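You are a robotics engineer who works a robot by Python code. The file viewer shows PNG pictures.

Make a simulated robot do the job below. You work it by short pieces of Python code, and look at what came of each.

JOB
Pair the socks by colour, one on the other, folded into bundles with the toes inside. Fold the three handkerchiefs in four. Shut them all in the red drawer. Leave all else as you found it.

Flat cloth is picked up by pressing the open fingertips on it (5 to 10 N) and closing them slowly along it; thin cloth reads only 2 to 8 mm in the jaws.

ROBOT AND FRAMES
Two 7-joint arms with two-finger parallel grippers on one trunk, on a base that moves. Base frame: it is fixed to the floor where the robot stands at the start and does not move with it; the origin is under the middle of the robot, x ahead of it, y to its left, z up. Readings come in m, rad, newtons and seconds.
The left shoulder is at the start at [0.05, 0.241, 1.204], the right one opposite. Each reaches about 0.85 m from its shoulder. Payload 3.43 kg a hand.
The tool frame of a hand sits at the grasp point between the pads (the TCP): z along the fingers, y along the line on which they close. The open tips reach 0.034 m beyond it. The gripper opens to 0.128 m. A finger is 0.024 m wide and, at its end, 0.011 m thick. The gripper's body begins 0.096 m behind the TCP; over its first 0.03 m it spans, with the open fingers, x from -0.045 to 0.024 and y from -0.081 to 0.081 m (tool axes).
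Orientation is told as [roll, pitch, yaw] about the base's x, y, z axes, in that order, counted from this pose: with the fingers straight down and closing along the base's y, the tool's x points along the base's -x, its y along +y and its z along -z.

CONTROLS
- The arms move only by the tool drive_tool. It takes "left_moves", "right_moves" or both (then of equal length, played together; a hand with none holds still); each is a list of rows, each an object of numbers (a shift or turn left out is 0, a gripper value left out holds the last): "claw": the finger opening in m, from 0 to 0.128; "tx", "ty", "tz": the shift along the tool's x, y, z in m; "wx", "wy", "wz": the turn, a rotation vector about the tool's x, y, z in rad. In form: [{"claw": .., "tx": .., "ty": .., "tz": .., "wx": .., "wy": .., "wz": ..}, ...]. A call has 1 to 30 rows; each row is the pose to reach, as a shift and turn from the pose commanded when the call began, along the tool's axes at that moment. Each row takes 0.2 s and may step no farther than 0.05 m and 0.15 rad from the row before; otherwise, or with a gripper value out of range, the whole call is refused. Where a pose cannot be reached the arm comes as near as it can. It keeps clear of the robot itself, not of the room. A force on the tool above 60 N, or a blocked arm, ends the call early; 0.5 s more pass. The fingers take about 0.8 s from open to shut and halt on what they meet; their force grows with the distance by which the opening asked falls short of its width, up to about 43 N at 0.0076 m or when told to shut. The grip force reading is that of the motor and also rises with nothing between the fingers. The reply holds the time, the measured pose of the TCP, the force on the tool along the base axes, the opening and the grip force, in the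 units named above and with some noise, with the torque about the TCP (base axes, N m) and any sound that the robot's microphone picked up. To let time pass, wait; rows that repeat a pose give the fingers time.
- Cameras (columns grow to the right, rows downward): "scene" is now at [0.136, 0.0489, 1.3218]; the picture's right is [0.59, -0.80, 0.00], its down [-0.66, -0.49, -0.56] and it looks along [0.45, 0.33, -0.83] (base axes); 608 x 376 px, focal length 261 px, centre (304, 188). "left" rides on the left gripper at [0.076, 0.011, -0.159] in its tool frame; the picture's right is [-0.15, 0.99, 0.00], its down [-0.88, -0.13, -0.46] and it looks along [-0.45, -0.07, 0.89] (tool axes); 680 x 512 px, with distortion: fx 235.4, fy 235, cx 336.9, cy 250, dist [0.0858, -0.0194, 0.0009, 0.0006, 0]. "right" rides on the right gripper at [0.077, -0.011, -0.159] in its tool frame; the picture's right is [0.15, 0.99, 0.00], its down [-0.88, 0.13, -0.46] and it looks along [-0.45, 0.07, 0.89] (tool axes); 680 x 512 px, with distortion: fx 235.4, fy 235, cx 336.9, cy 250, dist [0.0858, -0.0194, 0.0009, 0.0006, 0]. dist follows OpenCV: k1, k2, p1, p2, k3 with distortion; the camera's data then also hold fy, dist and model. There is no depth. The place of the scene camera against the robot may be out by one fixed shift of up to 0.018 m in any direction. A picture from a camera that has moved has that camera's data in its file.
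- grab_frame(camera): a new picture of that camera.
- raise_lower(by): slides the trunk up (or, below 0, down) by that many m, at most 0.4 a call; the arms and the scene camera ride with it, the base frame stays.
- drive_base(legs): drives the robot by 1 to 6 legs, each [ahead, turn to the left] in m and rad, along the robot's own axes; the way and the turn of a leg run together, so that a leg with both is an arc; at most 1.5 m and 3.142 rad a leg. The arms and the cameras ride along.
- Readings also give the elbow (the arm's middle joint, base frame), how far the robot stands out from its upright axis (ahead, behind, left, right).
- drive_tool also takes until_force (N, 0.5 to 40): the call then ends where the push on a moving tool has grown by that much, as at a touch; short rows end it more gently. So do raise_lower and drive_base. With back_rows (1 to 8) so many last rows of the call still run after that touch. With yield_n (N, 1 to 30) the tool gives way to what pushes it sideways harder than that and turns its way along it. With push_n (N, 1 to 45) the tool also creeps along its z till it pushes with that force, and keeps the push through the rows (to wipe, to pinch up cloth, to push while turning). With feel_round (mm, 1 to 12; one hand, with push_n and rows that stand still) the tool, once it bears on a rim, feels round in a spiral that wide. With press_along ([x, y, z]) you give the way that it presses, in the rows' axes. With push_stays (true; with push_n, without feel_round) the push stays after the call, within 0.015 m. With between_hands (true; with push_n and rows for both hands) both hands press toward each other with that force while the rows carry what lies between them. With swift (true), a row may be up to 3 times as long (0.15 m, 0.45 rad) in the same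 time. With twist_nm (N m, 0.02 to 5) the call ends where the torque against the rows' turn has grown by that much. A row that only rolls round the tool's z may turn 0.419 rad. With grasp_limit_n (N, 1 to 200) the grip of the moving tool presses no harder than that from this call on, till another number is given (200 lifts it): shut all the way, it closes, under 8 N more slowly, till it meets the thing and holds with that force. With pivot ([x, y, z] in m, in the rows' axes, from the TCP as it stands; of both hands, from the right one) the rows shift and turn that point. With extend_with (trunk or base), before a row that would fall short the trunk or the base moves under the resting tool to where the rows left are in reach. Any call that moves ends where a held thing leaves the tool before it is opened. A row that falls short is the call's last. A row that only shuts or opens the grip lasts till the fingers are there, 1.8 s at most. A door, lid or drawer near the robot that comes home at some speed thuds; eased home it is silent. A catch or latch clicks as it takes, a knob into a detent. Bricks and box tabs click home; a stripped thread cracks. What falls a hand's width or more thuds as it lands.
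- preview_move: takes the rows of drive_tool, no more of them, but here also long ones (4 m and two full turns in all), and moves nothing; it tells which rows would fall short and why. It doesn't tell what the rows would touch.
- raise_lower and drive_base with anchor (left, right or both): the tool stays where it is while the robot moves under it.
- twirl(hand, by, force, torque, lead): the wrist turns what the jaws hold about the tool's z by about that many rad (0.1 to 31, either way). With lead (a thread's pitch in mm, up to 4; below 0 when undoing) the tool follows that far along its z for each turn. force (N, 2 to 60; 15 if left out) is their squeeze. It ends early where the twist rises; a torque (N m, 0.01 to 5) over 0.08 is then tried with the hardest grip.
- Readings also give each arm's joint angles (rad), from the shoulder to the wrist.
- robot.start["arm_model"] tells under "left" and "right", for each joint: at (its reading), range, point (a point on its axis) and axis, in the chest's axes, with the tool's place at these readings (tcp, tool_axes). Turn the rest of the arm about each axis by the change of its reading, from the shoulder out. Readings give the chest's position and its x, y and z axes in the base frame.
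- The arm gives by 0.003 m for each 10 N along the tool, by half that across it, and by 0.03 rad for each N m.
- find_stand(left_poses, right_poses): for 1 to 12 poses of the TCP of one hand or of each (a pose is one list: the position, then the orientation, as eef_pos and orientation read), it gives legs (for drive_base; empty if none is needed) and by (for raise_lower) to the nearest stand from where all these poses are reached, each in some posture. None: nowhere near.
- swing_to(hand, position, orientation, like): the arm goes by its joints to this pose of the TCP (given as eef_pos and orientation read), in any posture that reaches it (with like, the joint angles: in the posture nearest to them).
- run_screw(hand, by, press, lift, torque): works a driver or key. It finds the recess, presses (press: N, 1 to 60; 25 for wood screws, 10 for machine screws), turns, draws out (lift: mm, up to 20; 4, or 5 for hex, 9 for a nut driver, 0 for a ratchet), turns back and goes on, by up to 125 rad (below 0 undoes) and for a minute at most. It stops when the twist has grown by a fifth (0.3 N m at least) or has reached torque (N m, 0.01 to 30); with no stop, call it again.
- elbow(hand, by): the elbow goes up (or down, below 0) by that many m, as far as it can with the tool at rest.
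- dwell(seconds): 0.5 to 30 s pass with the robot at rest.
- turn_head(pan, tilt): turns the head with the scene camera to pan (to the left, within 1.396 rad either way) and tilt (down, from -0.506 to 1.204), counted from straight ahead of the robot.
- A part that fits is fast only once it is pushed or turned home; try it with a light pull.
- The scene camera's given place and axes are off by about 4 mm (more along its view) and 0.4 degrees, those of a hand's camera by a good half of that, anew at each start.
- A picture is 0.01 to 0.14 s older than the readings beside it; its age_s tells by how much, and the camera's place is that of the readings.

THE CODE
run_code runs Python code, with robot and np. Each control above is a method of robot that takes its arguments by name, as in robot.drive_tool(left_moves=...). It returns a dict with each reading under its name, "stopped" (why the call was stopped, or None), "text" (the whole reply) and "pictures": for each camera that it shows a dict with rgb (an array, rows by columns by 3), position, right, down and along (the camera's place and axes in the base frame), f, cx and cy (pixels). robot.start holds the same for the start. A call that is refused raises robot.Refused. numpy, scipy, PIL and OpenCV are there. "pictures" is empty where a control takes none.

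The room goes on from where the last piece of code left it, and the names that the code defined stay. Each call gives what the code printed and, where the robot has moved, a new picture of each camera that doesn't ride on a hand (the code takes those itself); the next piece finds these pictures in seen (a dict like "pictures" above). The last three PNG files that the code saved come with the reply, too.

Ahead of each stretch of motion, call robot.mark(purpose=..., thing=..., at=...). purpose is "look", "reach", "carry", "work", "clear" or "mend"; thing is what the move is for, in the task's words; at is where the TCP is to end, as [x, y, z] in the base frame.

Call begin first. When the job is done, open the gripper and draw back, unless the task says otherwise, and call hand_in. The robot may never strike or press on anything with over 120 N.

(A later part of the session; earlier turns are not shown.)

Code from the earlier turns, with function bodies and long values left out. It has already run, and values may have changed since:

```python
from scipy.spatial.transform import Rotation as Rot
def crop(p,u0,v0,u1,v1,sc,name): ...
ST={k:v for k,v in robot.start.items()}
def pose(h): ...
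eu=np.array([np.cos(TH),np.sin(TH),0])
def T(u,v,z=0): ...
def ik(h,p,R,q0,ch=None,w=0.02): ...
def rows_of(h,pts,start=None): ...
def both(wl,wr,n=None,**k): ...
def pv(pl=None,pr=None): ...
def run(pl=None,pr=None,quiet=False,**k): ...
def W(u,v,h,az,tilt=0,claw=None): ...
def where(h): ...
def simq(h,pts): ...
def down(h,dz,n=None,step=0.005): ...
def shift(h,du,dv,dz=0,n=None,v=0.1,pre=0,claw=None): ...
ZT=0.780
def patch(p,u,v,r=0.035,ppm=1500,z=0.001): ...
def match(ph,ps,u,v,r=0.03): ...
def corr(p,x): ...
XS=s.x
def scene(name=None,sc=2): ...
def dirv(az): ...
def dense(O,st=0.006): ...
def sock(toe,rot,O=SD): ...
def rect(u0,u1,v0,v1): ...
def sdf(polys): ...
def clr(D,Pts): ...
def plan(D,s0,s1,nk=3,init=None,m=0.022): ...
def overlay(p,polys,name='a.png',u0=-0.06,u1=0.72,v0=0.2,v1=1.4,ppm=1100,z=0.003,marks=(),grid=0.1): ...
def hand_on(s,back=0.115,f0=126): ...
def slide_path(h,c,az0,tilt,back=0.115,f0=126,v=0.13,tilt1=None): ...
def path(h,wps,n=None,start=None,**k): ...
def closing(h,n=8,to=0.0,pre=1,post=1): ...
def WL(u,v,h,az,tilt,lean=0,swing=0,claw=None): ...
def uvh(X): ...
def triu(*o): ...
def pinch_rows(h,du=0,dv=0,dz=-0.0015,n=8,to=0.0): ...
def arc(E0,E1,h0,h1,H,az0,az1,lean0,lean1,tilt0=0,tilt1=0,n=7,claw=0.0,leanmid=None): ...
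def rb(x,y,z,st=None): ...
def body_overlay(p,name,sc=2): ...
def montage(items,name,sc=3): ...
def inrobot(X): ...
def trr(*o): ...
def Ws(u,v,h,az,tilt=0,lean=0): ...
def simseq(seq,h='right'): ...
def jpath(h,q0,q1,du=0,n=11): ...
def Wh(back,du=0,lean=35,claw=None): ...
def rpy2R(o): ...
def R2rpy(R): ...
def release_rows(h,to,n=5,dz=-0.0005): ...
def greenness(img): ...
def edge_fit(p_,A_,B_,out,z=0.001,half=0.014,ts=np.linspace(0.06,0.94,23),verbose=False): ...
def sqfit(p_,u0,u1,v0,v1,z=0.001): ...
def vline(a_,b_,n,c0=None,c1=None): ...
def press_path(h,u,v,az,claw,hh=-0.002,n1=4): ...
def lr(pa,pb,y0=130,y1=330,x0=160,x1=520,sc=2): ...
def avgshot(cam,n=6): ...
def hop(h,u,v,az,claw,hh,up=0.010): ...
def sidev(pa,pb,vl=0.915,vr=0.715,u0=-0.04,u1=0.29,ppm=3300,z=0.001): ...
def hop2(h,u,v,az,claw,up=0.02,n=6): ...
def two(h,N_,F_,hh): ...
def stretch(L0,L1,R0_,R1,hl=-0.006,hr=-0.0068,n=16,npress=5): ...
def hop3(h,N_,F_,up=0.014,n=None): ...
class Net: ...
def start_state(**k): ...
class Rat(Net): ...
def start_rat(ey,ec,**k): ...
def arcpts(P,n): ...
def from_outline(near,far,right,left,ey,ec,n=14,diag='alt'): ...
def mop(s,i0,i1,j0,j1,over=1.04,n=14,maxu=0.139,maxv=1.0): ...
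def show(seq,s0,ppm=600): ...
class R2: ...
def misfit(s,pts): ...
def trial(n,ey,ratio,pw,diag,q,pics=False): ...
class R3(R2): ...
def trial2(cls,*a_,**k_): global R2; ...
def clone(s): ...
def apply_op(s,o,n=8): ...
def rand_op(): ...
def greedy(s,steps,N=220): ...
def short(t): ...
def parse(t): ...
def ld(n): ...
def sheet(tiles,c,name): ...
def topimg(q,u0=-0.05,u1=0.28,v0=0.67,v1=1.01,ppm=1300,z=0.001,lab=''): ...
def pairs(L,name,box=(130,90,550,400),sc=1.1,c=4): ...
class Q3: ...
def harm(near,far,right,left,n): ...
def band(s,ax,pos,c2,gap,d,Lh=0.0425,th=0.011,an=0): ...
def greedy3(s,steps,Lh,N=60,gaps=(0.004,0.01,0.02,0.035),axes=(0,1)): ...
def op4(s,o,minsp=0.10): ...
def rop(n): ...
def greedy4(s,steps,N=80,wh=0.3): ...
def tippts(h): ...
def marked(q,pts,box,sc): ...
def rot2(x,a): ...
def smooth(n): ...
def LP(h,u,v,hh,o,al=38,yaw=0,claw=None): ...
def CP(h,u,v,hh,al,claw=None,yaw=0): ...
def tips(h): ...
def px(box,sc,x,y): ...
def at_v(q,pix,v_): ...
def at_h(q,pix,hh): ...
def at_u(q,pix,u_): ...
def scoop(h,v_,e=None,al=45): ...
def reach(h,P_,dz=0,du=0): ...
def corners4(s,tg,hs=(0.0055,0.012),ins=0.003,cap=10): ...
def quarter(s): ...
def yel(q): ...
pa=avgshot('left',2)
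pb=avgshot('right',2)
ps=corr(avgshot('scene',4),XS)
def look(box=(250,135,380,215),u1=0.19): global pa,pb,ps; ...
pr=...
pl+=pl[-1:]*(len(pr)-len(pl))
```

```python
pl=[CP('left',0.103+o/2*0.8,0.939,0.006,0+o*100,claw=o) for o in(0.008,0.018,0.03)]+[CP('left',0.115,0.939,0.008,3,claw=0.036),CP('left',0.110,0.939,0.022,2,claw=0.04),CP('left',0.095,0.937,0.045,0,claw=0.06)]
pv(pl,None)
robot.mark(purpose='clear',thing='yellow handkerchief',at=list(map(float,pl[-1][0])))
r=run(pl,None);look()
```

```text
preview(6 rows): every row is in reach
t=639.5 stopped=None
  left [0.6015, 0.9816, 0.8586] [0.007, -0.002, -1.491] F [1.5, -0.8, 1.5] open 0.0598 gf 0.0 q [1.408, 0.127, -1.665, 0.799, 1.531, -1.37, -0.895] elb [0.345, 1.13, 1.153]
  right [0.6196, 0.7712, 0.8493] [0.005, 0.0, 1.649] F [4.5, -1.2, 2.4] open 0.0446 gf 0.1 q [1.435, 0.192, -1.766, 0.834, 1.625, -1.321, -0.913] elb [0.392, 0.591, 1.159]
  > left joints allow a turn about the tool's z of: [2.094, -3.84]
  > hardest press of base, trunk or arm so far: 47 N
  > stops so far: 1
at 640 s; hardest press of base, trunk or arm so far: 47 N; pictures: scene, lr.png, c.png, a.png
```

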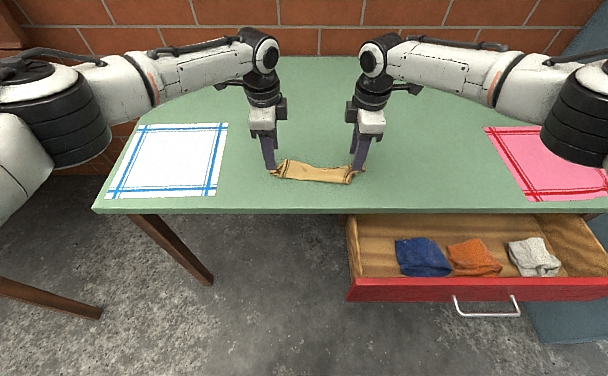

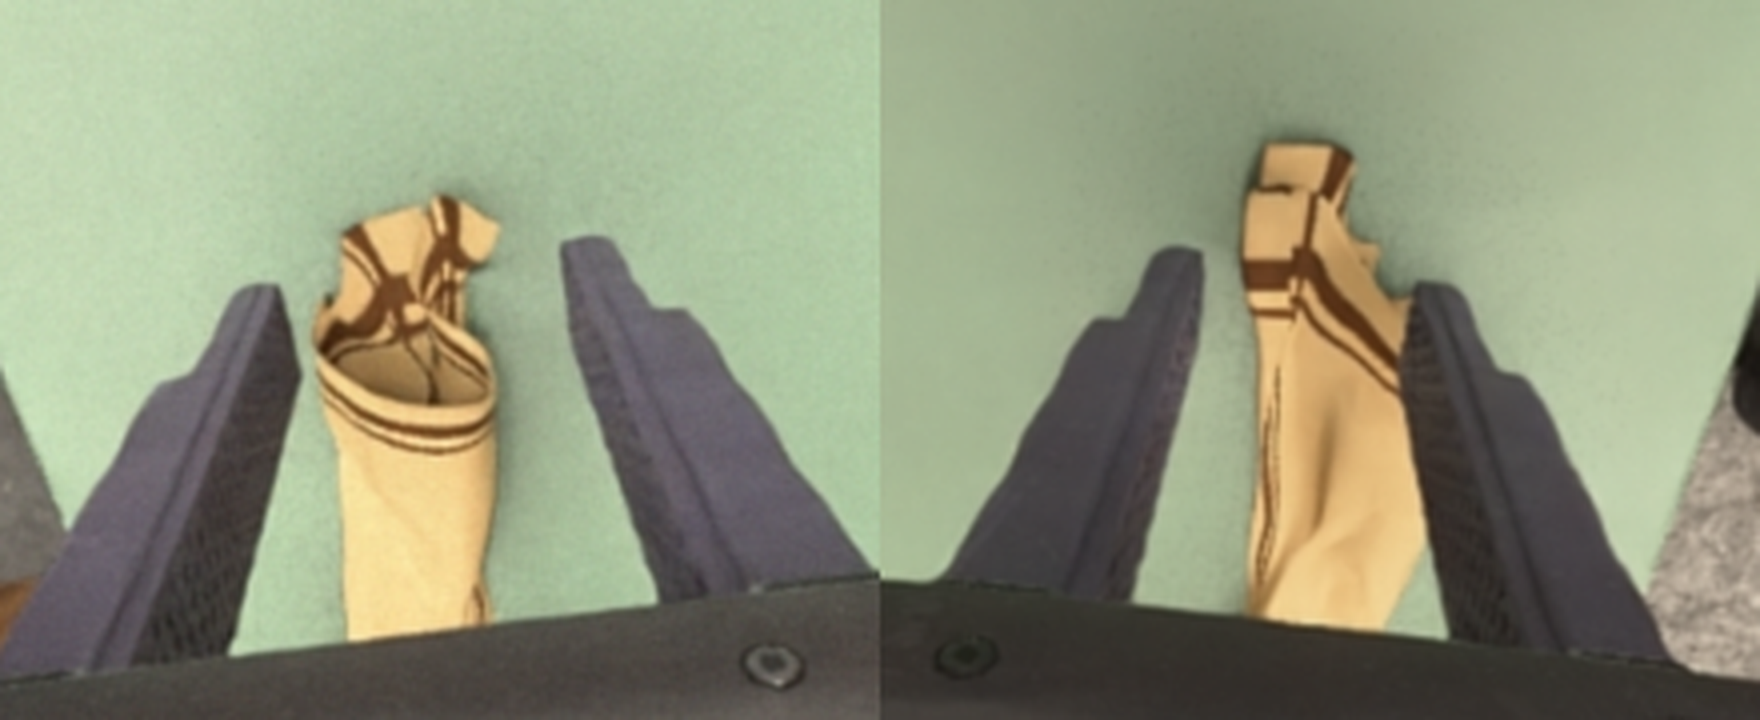

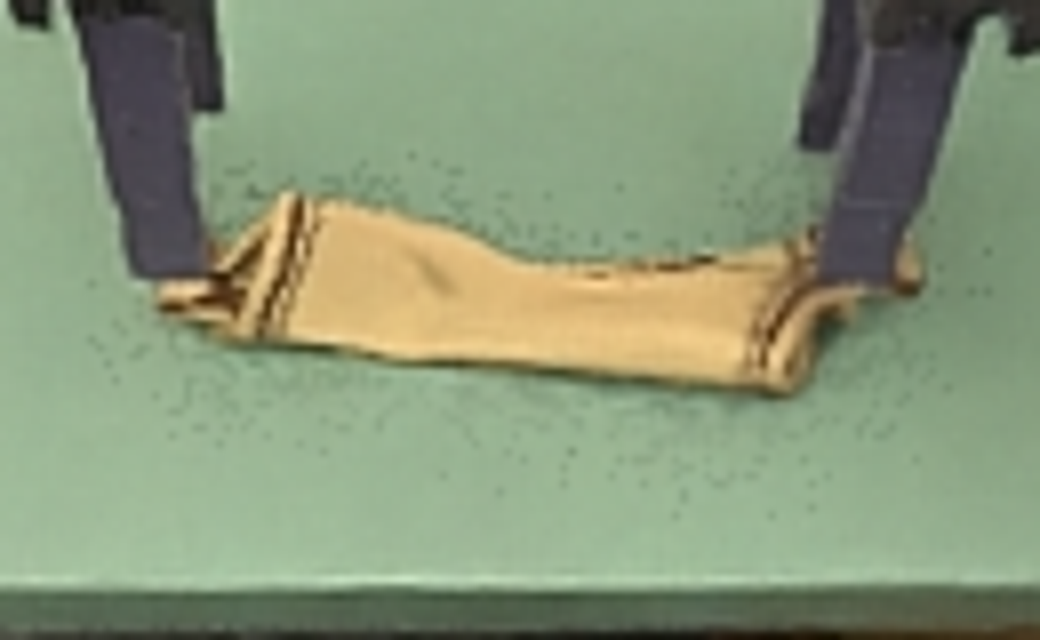

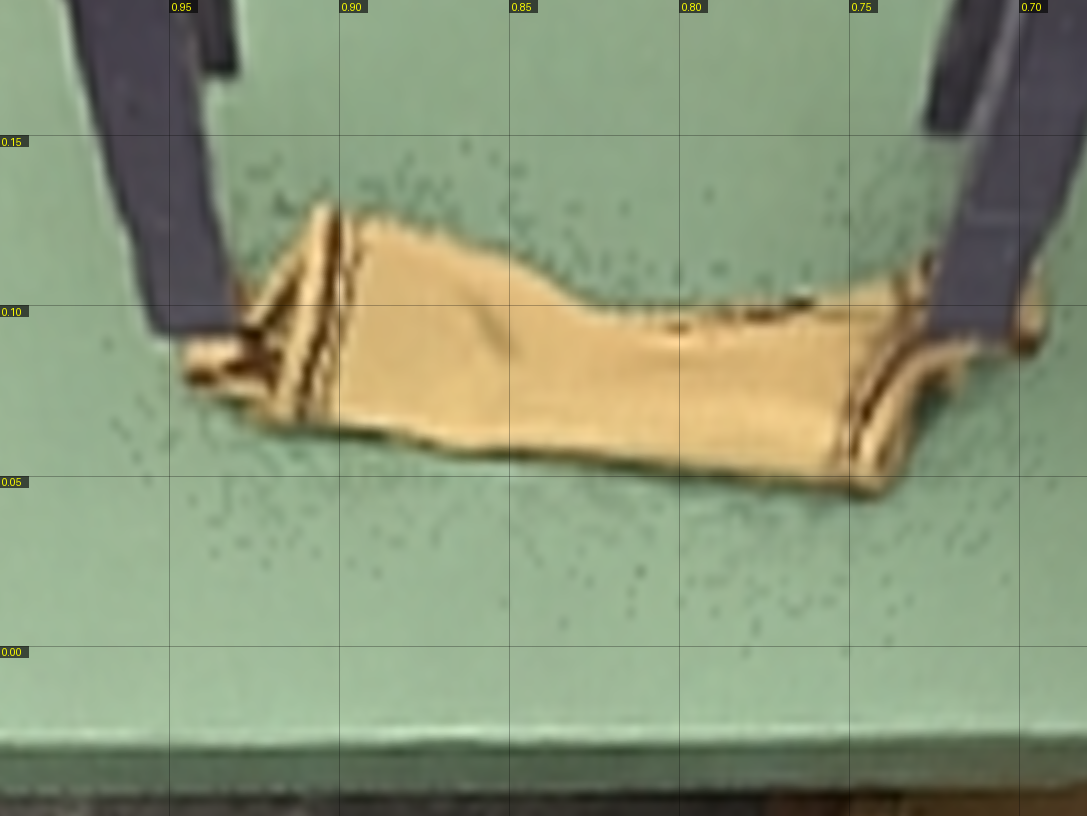

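```python
bl=(230,150);bs=(250,135)
for nm,a_,b_ in(('far rim',(494,385),(290,192)),('near rim',(316,350),(243,338)),('FL side',(343,235),(160,305)),('seam',(415,312),(222,292))):
    print(nm,triu((pa,*px(bl,4,*a_)),(ps,*px(bs,8,*b_))))
sidev(pa,pb,vl=0.91,vr=0.75,u0=0.0,u1=0.16,ppm=5000,z=0.003)
PIN=CP('left',0.096,0.939,-0.0005,0,claw=0.0)
def SW(u,v,hh,lean=15,tilt=28): return WL(u,v,hh,90,tilt,lean,claw=0.0)
pl,pr=both([CP('left',0.096,0.939,0.02,0,claw=0.0),PIN],[SW(0.13,0.80,0.05,20),SW(0.142,0.868,0.03,22),SW(0.14,0.872,0.006,22)],n=12)
pv(pl,pr)
for x in(SW(0.14,0.872,0.006,22),SW(0.04,0.872,0.006,0)):
    print([uvh(x[0]+x[1]@[a,b,0.034]).round(3) for a in(-0.012,0.012) for b in(-0.011,0.011)])
```

```text
far rim (array([0.109, 0.904, 0.023]), [0.0026, 0.0026])
near rim (array([0.062, 0.917, 0.008]), [0.0003, 0.0003])
FL side (array([0.075, 0.945, 0.007]), [0.0013, 0.0013])
seam (array([0.088, 0.923, 0.001]), [0.0024, 0.0024])
preview(12 rows): every row is in reach
[array([0.146, 0.891, 0.02 ]), array([0.126, 0.891, 0.011]), array([0.151, 0.87 , 0.009]), array([0.13 , 0.87 , 0.001])]
[array([0.051, 0.891, 0.016]), array([0.029, 0.891, 0.016]), array([0.051, 0.87 , 0.005]), array([0.029, 0.87 , 0.005])]
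at 640 s; hardest press of base, trunk or arm so far: 47 N; pictures: scene, ab.png
```

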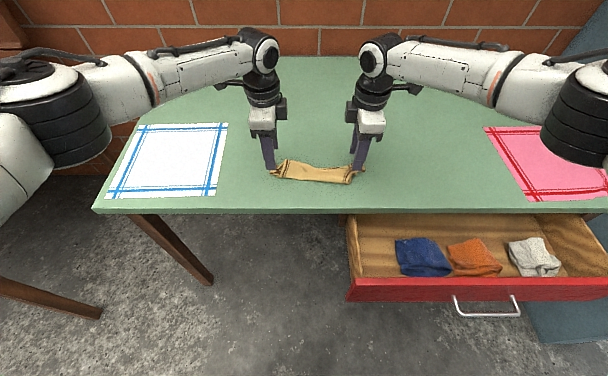

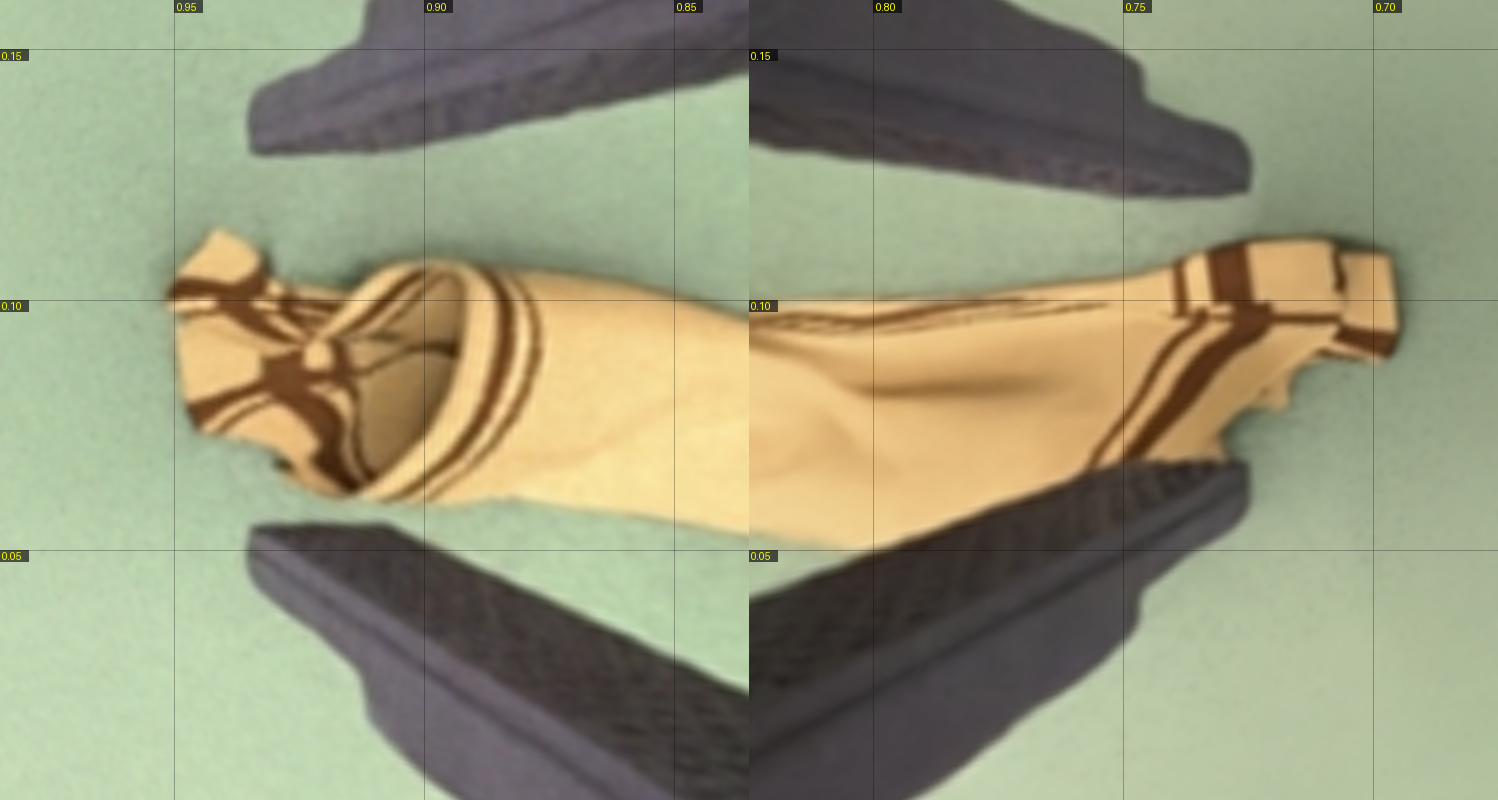

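```python
def lowest(x,o=0.0): return min(uvh(x[0]+x[1]@[a,b,0.034])[2] for a in(-0.012,0.012) for b in(-o/2-0.011,o/2+0.011))
def SW(u,v,hh,lean=15,tilt=30):
    x=WL(u,v,0,90,tilt,lean,claw=0.0);low=min((x[0]+x[1]@[a,b,0.034])[2] for a in(-0.012,0.012) for b in(-0.011,0.011))-ZT
    return (x[0]+[0,0,hh-low],x[1],0.0)
PIN=CP('left',0.095,0.940,-0.001,0,claw=0.0)
pl,pr=both([CP('left',0.095,0.940,0.025,0,claw=0.0),CP('left',0.095,0.940,0.008,0,claw=0.0),PIN],[SW(0.128,0.80,0.045,16,16),SW(0.142,0.875,0.03,20),SW(0.138,0.883,0.005,20)],n=13)
st=pr[-1][:2]
pr2=path('right',[SW(0.10,0.884,0.007,14),SW(0.07,0.885,0.007,8),SW(0.053,0.886,0.004,3),SW(0.046,0.886,0.002,0)],n=12,start=st,claw0=0.0)
pr=pr+pr2;pl=pl+[PIN]*len(pr2)
pv(pl,pr)
robot.mark(purpose='mend',thing='yellow handkerchief',at=list(map(float,pr[-1][0])))
```

```text
preview(25 rows): every row is in reach
at 640 s; hardest press of base, trunk or arm so far: 47 N; pictures: scene
```

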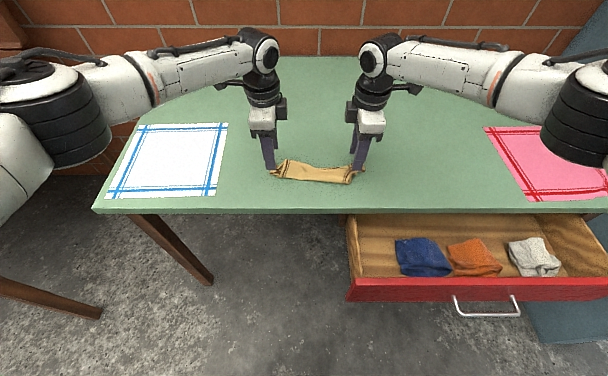

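```python
r=run(pl[:21],pr[:21]);print(where('left'),where('right'));look()
```

```text
t=644.2 stopped=None
  left [0.6015, 0.9842, 0.8154] [-0.002, -0.004, -1.49] F [-0.1, -0.5, 6.5] open 0.0 gf 30.6 q [1.326, 0.075, -1.662, 0.672, 1.506, -1.312, -0.963] elb [0.342, 1.114, 1.129]
  right [0.5704, 0.9192, 0.8225] [-0.122, -0.513, 1.712] F [2.2, 0.9, 3.6] open 0.0 gf 29.8 q [1.243, 0.241, -1.614, 1.08, 1.663, -0.873, -0.867] elb [0.378, 0.575, 1.106]
  > left joints allow a turn about the tool's z of: [1.92, -3.84]
  > right joints allow a turn about the tool's z of: [4.363, -2.094]
  > hardest press of base, trunk or arm so far: 47 N
  > stops so far: 1
[0.0947 0.9398 0.0014] [0.062  0.8855 0.0082]
at 644 s; hardest press of base, trunk or arm so far: 47 N; pictures: scene, lr.png, c.png, a.png
```

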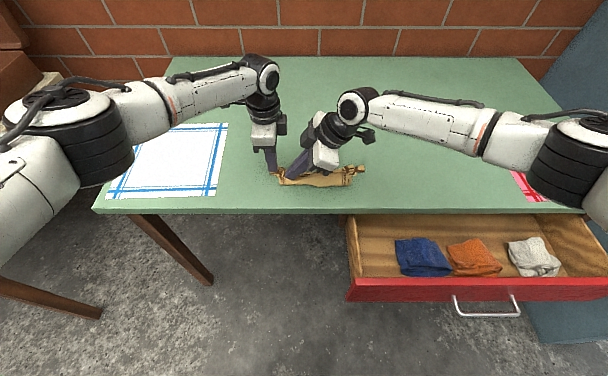

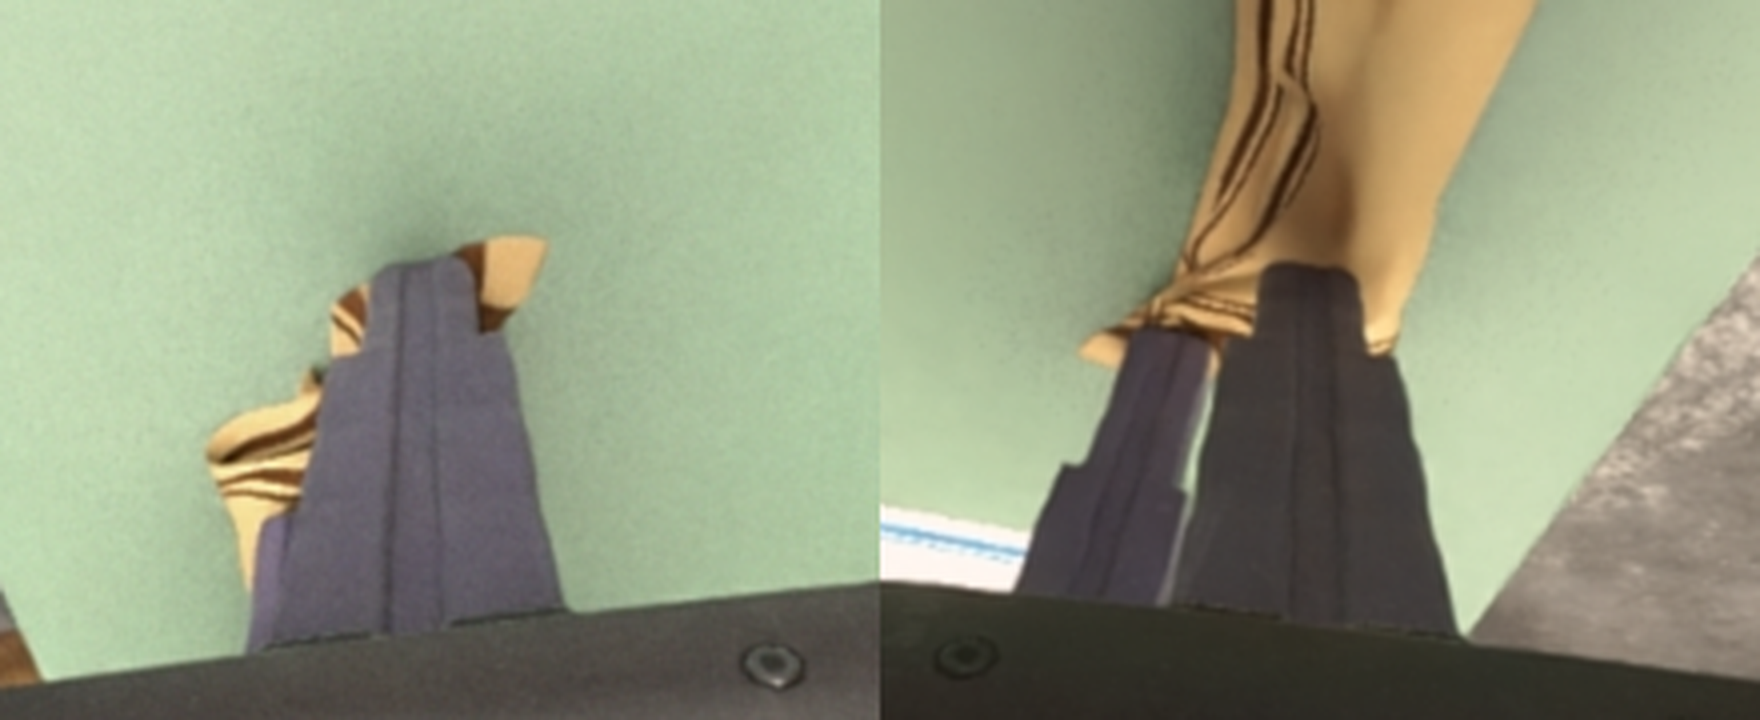

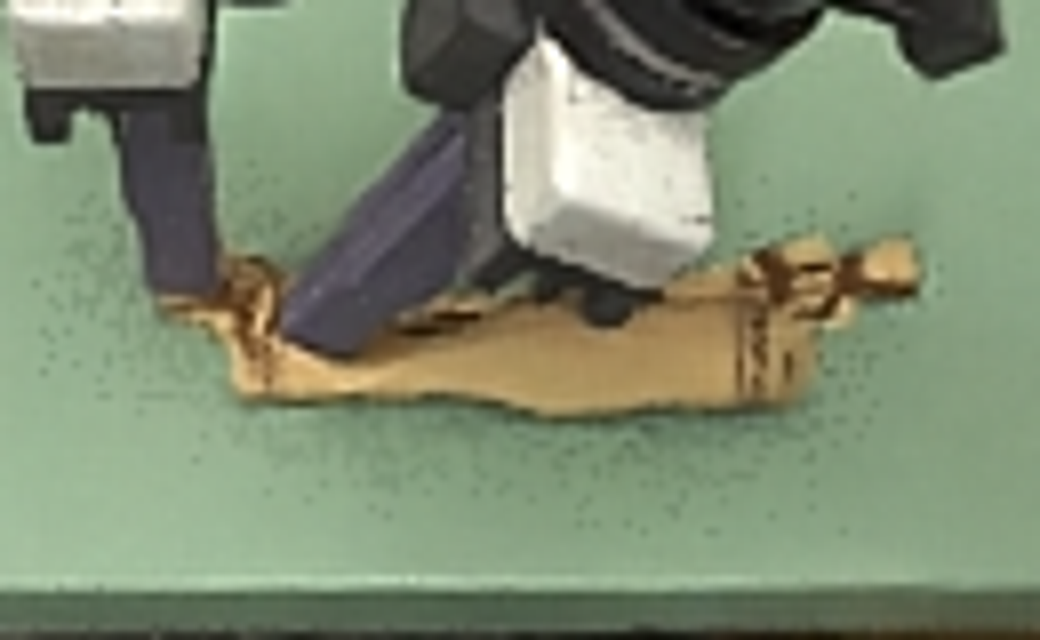

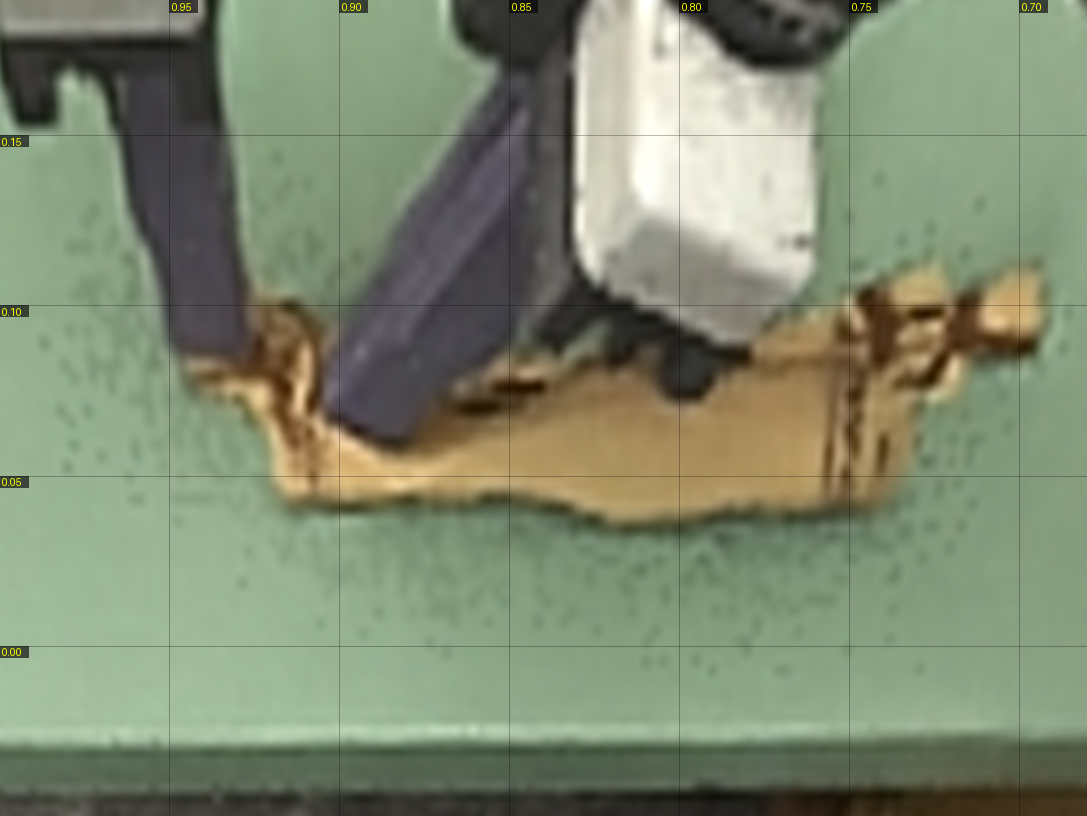

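```python
g=SW(0.055,0.887,-0.0025,2)
pr=vline(pose('right'),g,4,0.0,0.0)+[g]*2
r=run(None,pr,quiet=True);print(ST['right_force'],where('right'))
pr=[SW(0.055,0.887,0.004,2),SW(0.055,0.885,0.014,2)]
pr+=path('right',[SW(0.06,0.85,0.03,2,22),WL(0.072,0.73,0.03,72,0,0,claw=0.05)],n=10,start=pr[-1][:2],claw0=0.0)
pv(None,pr);r=run(None,pr);look()
```

```text
[2.6, -0.9, 7.2] [0.0564 0.8871 0.0011]
preview(12 rows): every row is in reach
t=648.9 stopped=None
  left [0.6015, 0.9843, 0.8154] [-0.002, -0.004, -1.49] F [-0.2, -0.7, 6.7] open 0.0 gf 30.4 q [1.325, 0.073, -1.662, 0.668, 1.506, -1.311, -0.965] elb [0.342, 1.113, 1.129]
  right [0.5959, 0.7732, 0.8413] [0.005, 0.003, 1.34] F [0.6, -0.1, 2.8] open 0.0511 gf 0.0 q [1.44, 0.251, -1.803, 0.995, 1.611, -1.285, -0.499] elb [0.391, 0.572, 1.162]
  > right joints allow a turn about the tool's z of: [3.491, -2.443]
  > hardest press of base, trunk or arm so far: 47 N
  > stops so far: 1
at 649 s; hardest press of base, trunk or arm so far: 47 N; pictures: scene, lr.png, c.png, a.png
```

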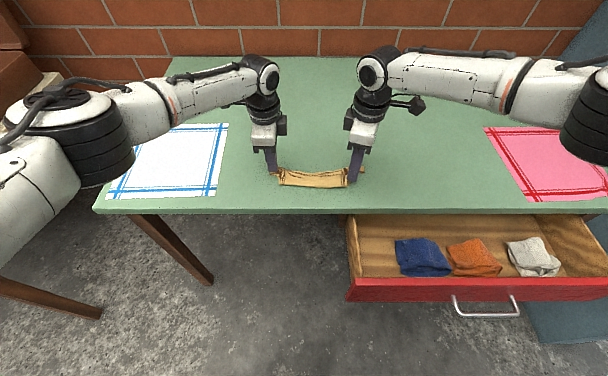

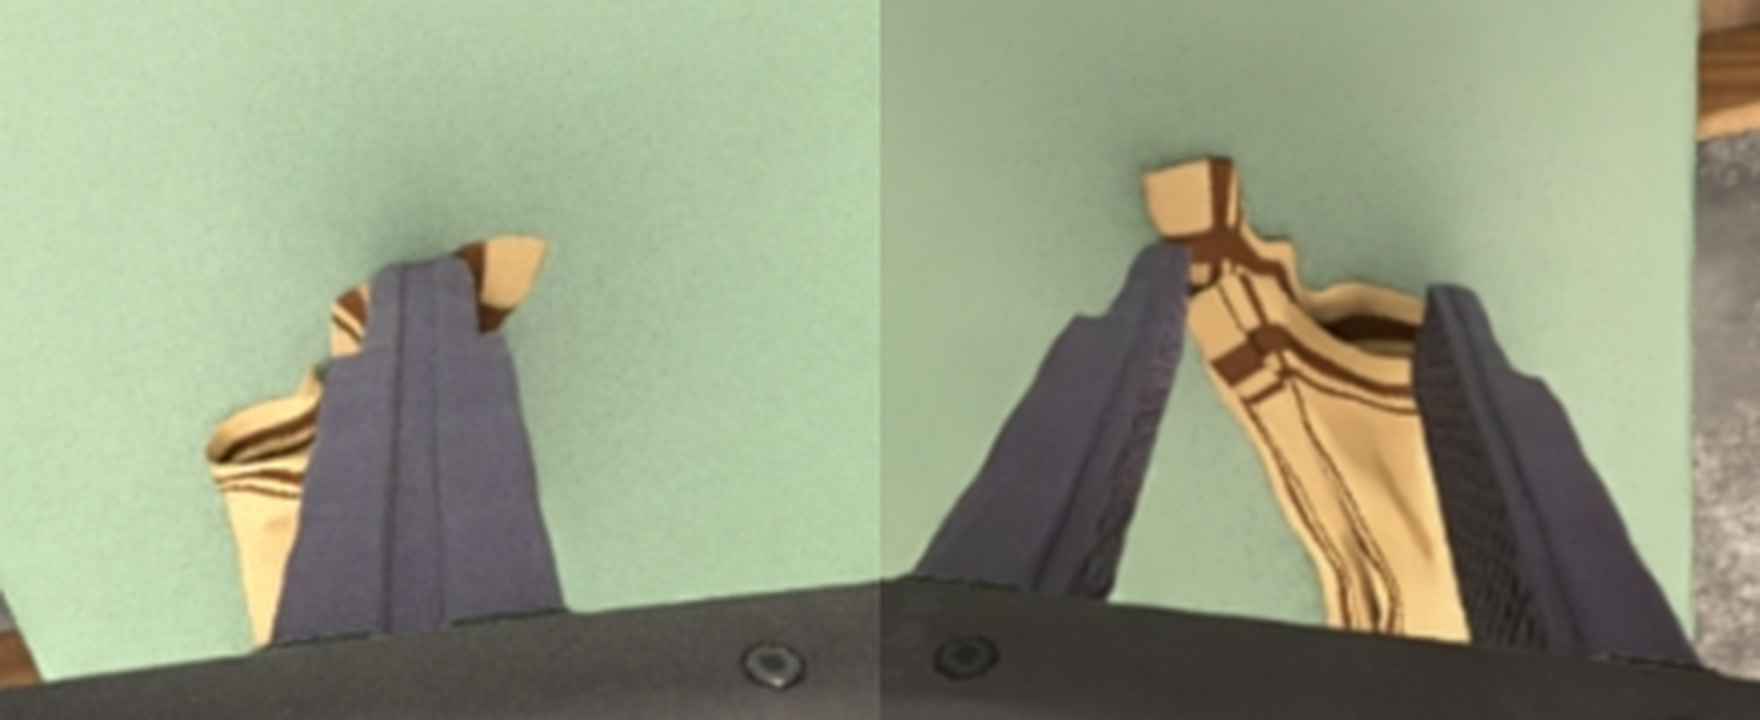

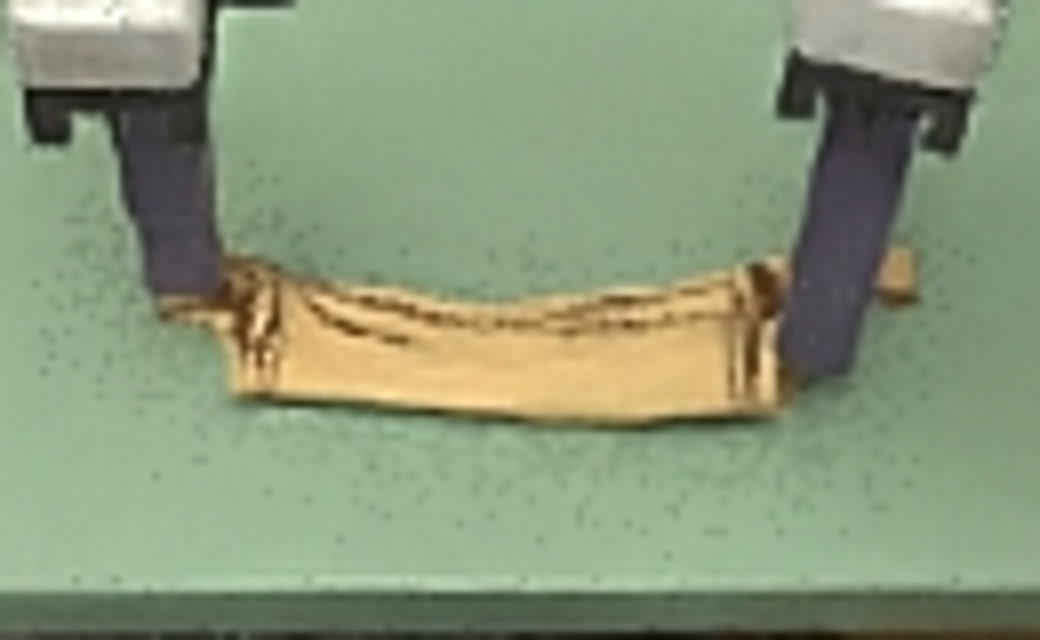

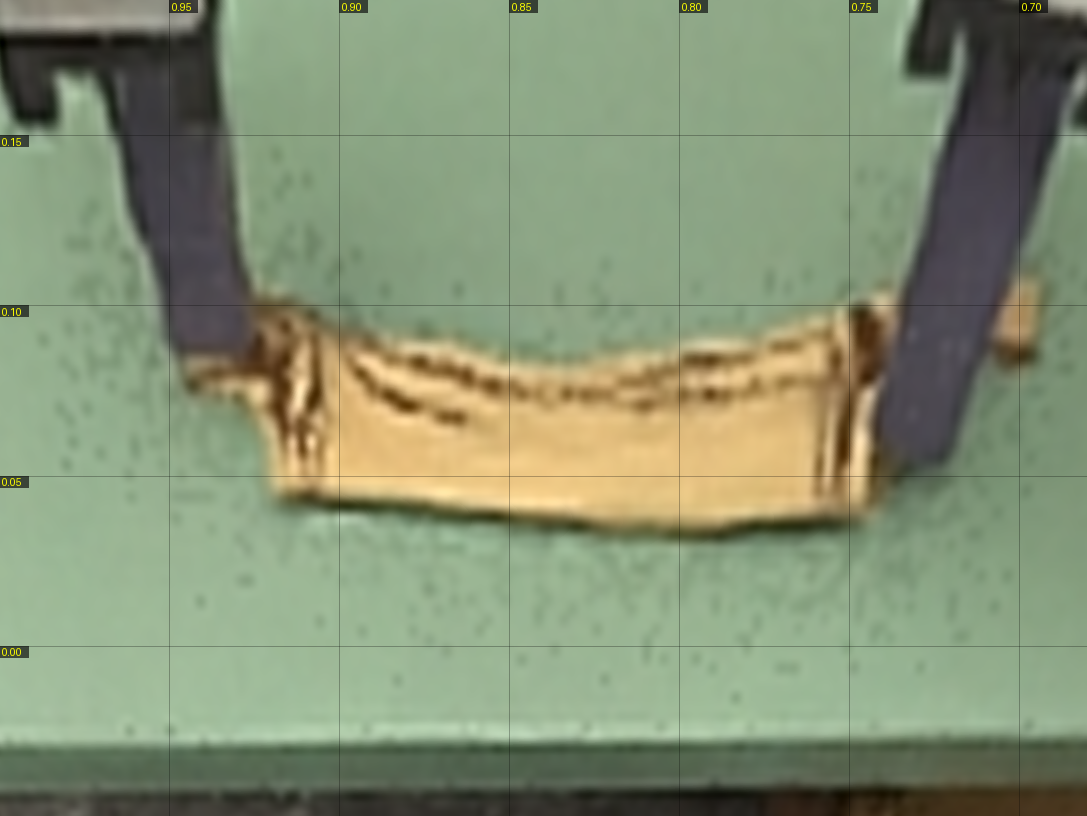

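```python
def HP(h,u,v,hh,roll,al=90,claw=None):
    """fingertip centre at (u,v,hh), fingers level along +u, rolled about u"""
    x=CP(h,u,v,hh,al);A=Rot.from_rotvec(eu*np.radians(roll));t=T(u,v,hh);return (t+A.apply(x[0]-t),A.as_matrix()@x[1],claw)
for v0 in(0.91,0.98,1.03):
    wps=[CP('left',0.0,v0,0.06,45),HP('left',-0.06,v0,0.02,0),HP('left',-0.026,v0,0.002,0)]+[HP('left',-0.026,v0-0.078+0.078*np.cos(a),0.002+0.07*np.sin(a),np.degrees(a)) for a in np.linspace(0,np.pi,7)[1:]]
    print(v0,robot.preview_move(left_moves=rows_of('left',wps))['text'])
q=np.array(ST['left_joint angles'])
for x in wps:
    q,e1,e2,el=ik('left',x[0],x[1],q);print(q.round(2),round(e1,4),round(e2,3),uvh(el))
```

```text
0.91 left hand would fall short: row 9 (row 9: the arm would meet the robot's body; short by 0.034 m and 5.498 rad; the last pose is in reach with the trunk moved by -0.25 m; with extend_with the robot looks for a place from which the rows are in reach)
0.98 left hand would fall short: row 9 (row 9: the arm would meet the robot's body; short by 0.008 m and 1.257 rad; the last pose is in reach with the trunk moved by -0.25 m; with extend_with the robot looks for a place from which the rows are in reach)
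1.03 every row is in reach
[ 0.99  0.88 -1.58  2.16  0.21 -1.29 -0.06] 0.0 0.0 [-0.278  1.312  0.31 ]
[ 0.65  0.64 -2.05  1.72 -1.08 -1.68  0.65] 0.0 0.0 [-0.306  1.257  0.215]
[ 0.67  0.59 -2.02  1.58 -1.03 -1.6   0.72] 0.0 0.0 [-0.297  1.245  0.212]
[ 0.78  0.6  -2.1   1.73 -0.97 -1.67  0.13] 0.0 0.0 [-0.277  1.248  0.231]
[ 0.88  0.53 -2.17  1.81 -0.87 -1.77 -0.45] 0.0 0.0 [-0.251  1.228  0.242]
[ 0.95  0.38 -2.24  1.8  -0.74 -1.86 -0.98] 0.0 0.0 [-0.224  1.187  0.245]
[ 0.98  0.2  -2.31  1.7  -0.6  -1.92 -1.45] 0.0 0.0 [-0.208  1.135  0.245]
[ 0.97  0.04 -2.39  1.54 -0.46 -1.93 -1.86] 0.0 0.0 [-0.206  1.087  0.24 ]
[ 0.94 -0.08 -2.51  1.36 -0.33 -1.9  -2.25] 0.0 0.0 [-0.216  1.051  0.231]
at 649 s; hardest press of base, trunk or arm so far: 47 N; pictures: scene
```

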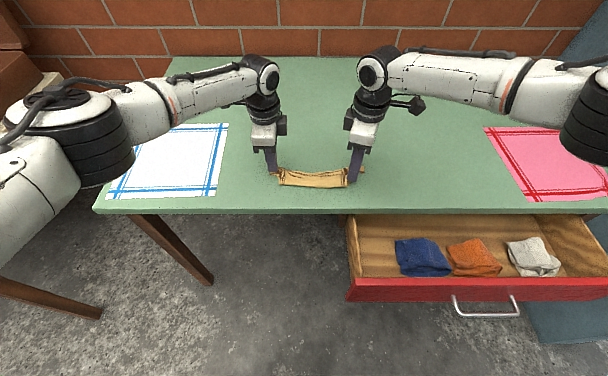

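```python
P={}
dU,dV=-0.081,0.105
for h,pc,hh in(('left',(0.073,0.903),-0.0006),('right',(0.072,0.760),-0.0014)):
    p_,R_=pose(h);a_=CP(h,*pc,0.014,0,claw=0.0);g=CP(h,*pc,hh,0,claw=0.0)
    if h=='left': pts=[(p_+[0,0,0.006],R_,0.0),(p_+[0,0,0.018],R_,0.0)];pts+=path(h,[CP(h,0.080,0.915,0.022,0,claw=0.0),a_],n=4,start=pts[-1][:2],claw0=0.0,ease=False)
    else: pts=path(h,[CP(h,0.072,0.75,0.028,0,claw=0.0),a_],n=6)
    pts+=vline(a_,g,4,0.0,0.0)+[g]
    pts+=[CP(h,pc[0]+dU*s_+(0.003*s_ if h=='right' else 0),pc[1]+dV*s_,hh,0,claw=0.0) for s_ in smooth(12)]
    P[h]=pts
pv(P['left'],P['right'])
robot.mark(purpose='work',thing='yellow handkerchief',at=list(map(float,P['left'][-1][0])))
r=run(P['left'],P['right'])
def look(v0=0.68,v1=1.0,box=(250,135,380,215),u0=-0.05,u1=0.19,hb=(150,330,230,450)):
    global pa,pb,ps
    pa=avgshot('left',2);pb=avgshot('right',2);lr(pa,pb,y0=hb[0],y1=hb[1],x0=hb[2],x1=hb[3],sc=880/(hb[3]-hb[2]))
    ps=corr(avgshot('scene',6),XS);crop(ps,*box,max(1,1040//(box[2]-box[0])),'c.png');overlay(ps,[],'a.png',u0,u1,v0,v1,int(1080/(v1-v0)),0.002,grid=0.05)
look(0.77,1.1,(200,150,340,235),-0.07,0.12)
```

```text
preview(23 rows): every row is in reach
t=653.9 stopped=None
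  left [0.4953, 1.0416, 0.8154] [0.007, 0.0, -1.485] F [3.8, -1.8, 7.3] open 0.0 gf 31.1 q [1.344, 0.541, -1.731, 1.468, 1.395, -1.274, -0.606] elb [0.296, 1.25, 1.141]
  right [0.5081, 0.9015, 0.8148] [-0.007, 0.002, 1.651] F [3.2, -1.7, 5.3] open 0.0 gf 32.7 q [1.388, 0.023, -1.829, 1.108, 1.511, -1.255, -0.44] elb [0.387, 0.643, 1.144]
  > left joints allow a turn about the tool's z of: [2.269, -3.665]
  > right joints allow a turn about the tool's z of: [3.491, -2.443]
  > hardest press of base, trunk or arm so far: 47 N
  > stops so far: 1
at 654 s; hardest press of base, trunk or arm so far: 47 N; pictures: scene, lr.png, c.png, a.png
```

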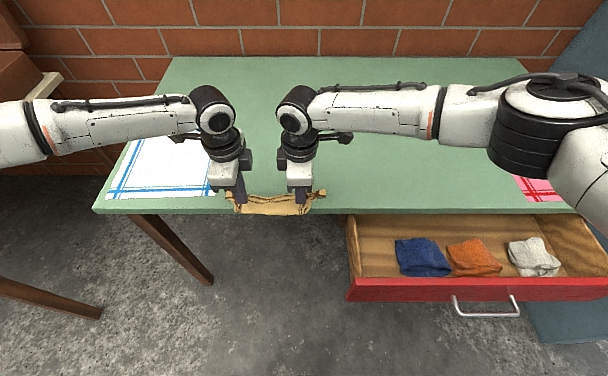

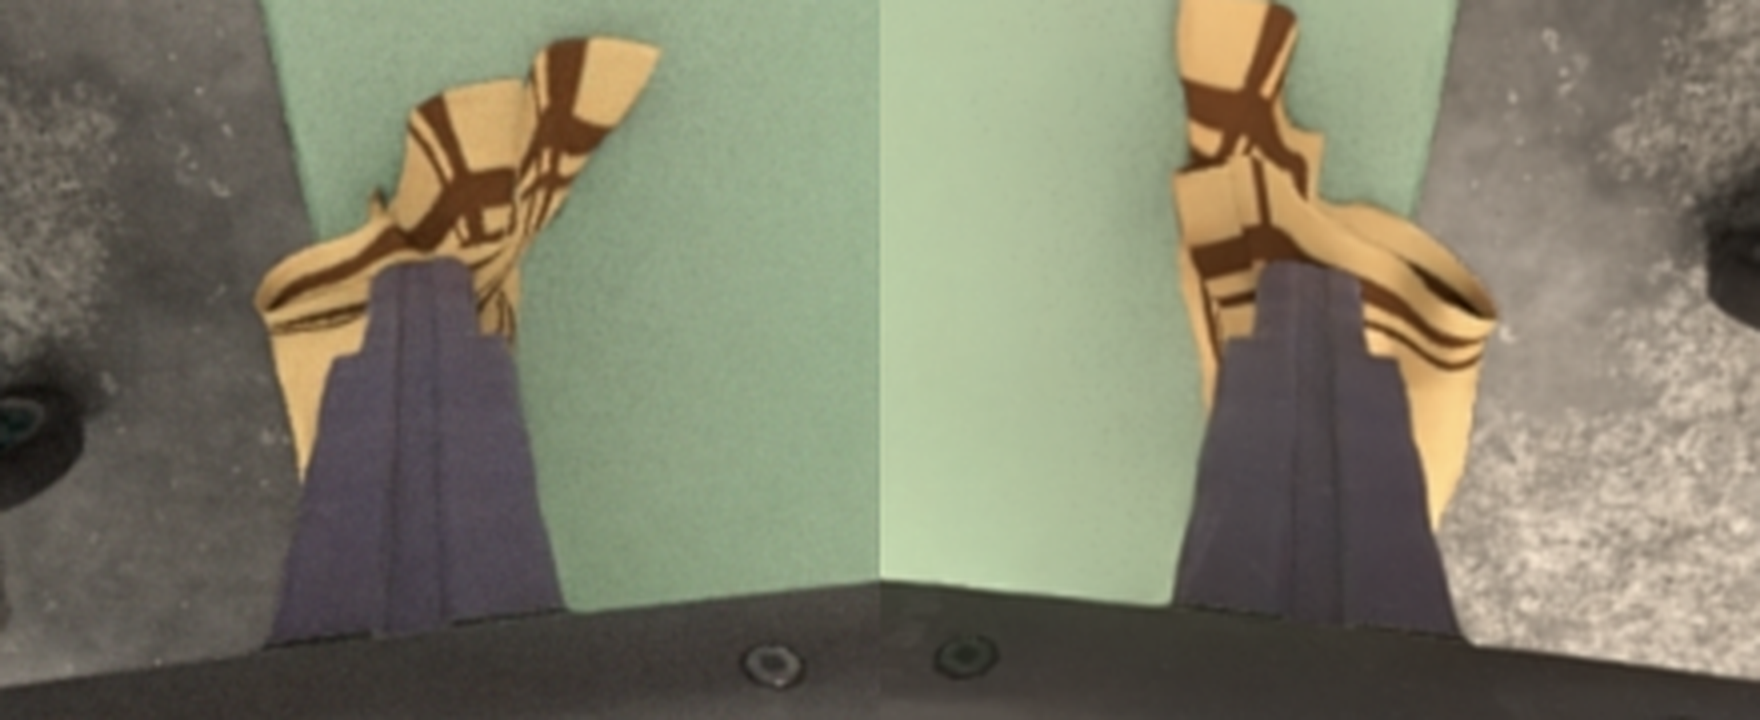

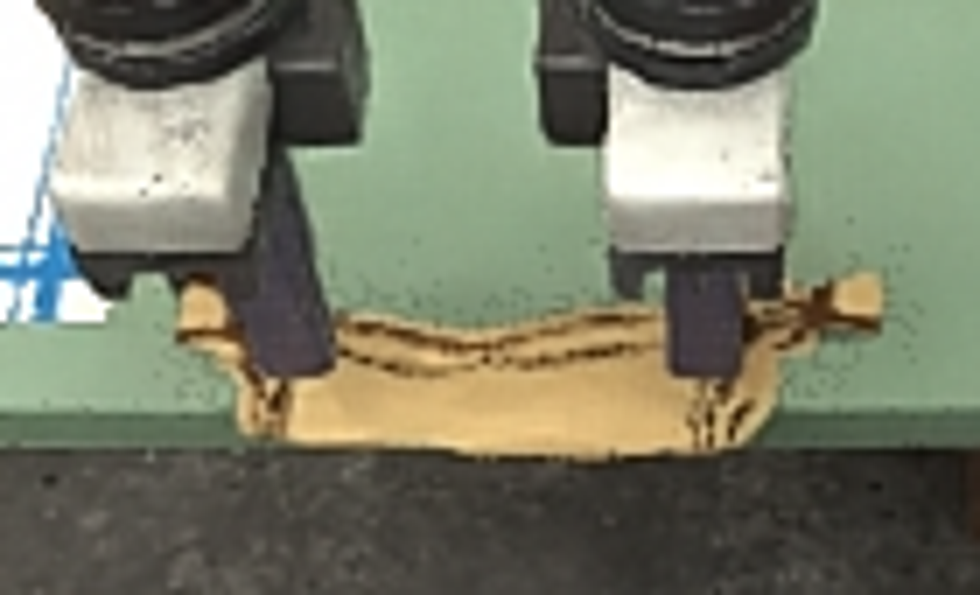

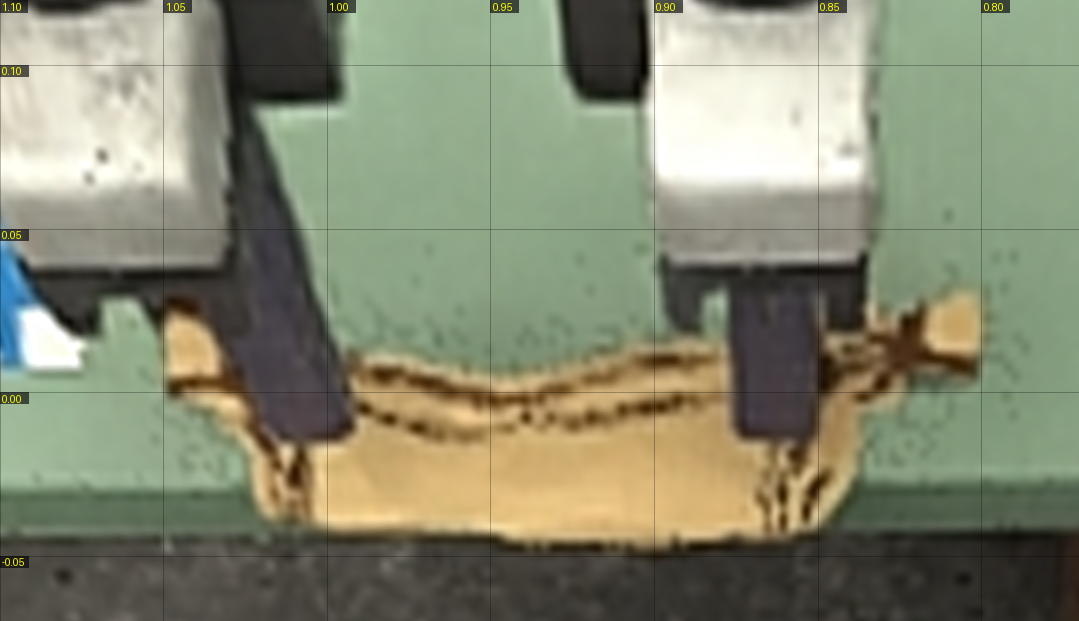

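```python
print('left fold corner',at_h(pa,px((230,150),4,255,297),0.003),'edge',at_h(pa,px((230,150),4,300,150),0),'right fold corner',at_h(pb,px((230,150),4,1497-880,318),0.003),'edge',at_h(pb,px((230,150),4,1432-880,130),0))
VL=1.007
p_,R_=pose('left');pl=[(p_+[0,0,0.008],R_,0.0)]
pl+=path('left',[CP('left',-0.02,VL,0.03,15,claw=0.01),CP('left',-0.06,VL,0.028,55,claw=0.03),CP('left',-0.066,VL,0.008,84,claw=0.032),HP('left',-0.052,VL,0.003,0,claw=0.032),HP('left',-0.036,VL,0.003,0,claw=0.032)],start=pl[-1][:2],claw0=0.0,w=0.62)
pv(pl,None)
TURN=[HP('left',-0.028,0.9345+0.0725*np.cos(a),0.002+0.066*np.sin(a)+0.014*a/np.pi,np.degrees(a)) for a in np.linspace(0,np.pi,7)]
print(robot.preview_move(left_moves=rows_of('left',pl[3::4]+TURN))['text'])
```

```text
left fold corner [-0.042  1.016  0.003] edge [-0.027  1.044  0.   ] right fold corner [-0.045  0.858  0.003] edge [-0.023  0.822  0.   ]
preview(16 rows): every row is in reach
left hand would fall short: row 11 (row 11: the arm would meet the robot's body; short by 0.005 m and 0.977 rad; the last pose is in reach with the trunk moved by -0.35 m; with extend_with the robot looks for a place from which the rows are in reach)
at 654 s; hardest press of base, trunk or arm so far: 47 N; pictures: scene
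```

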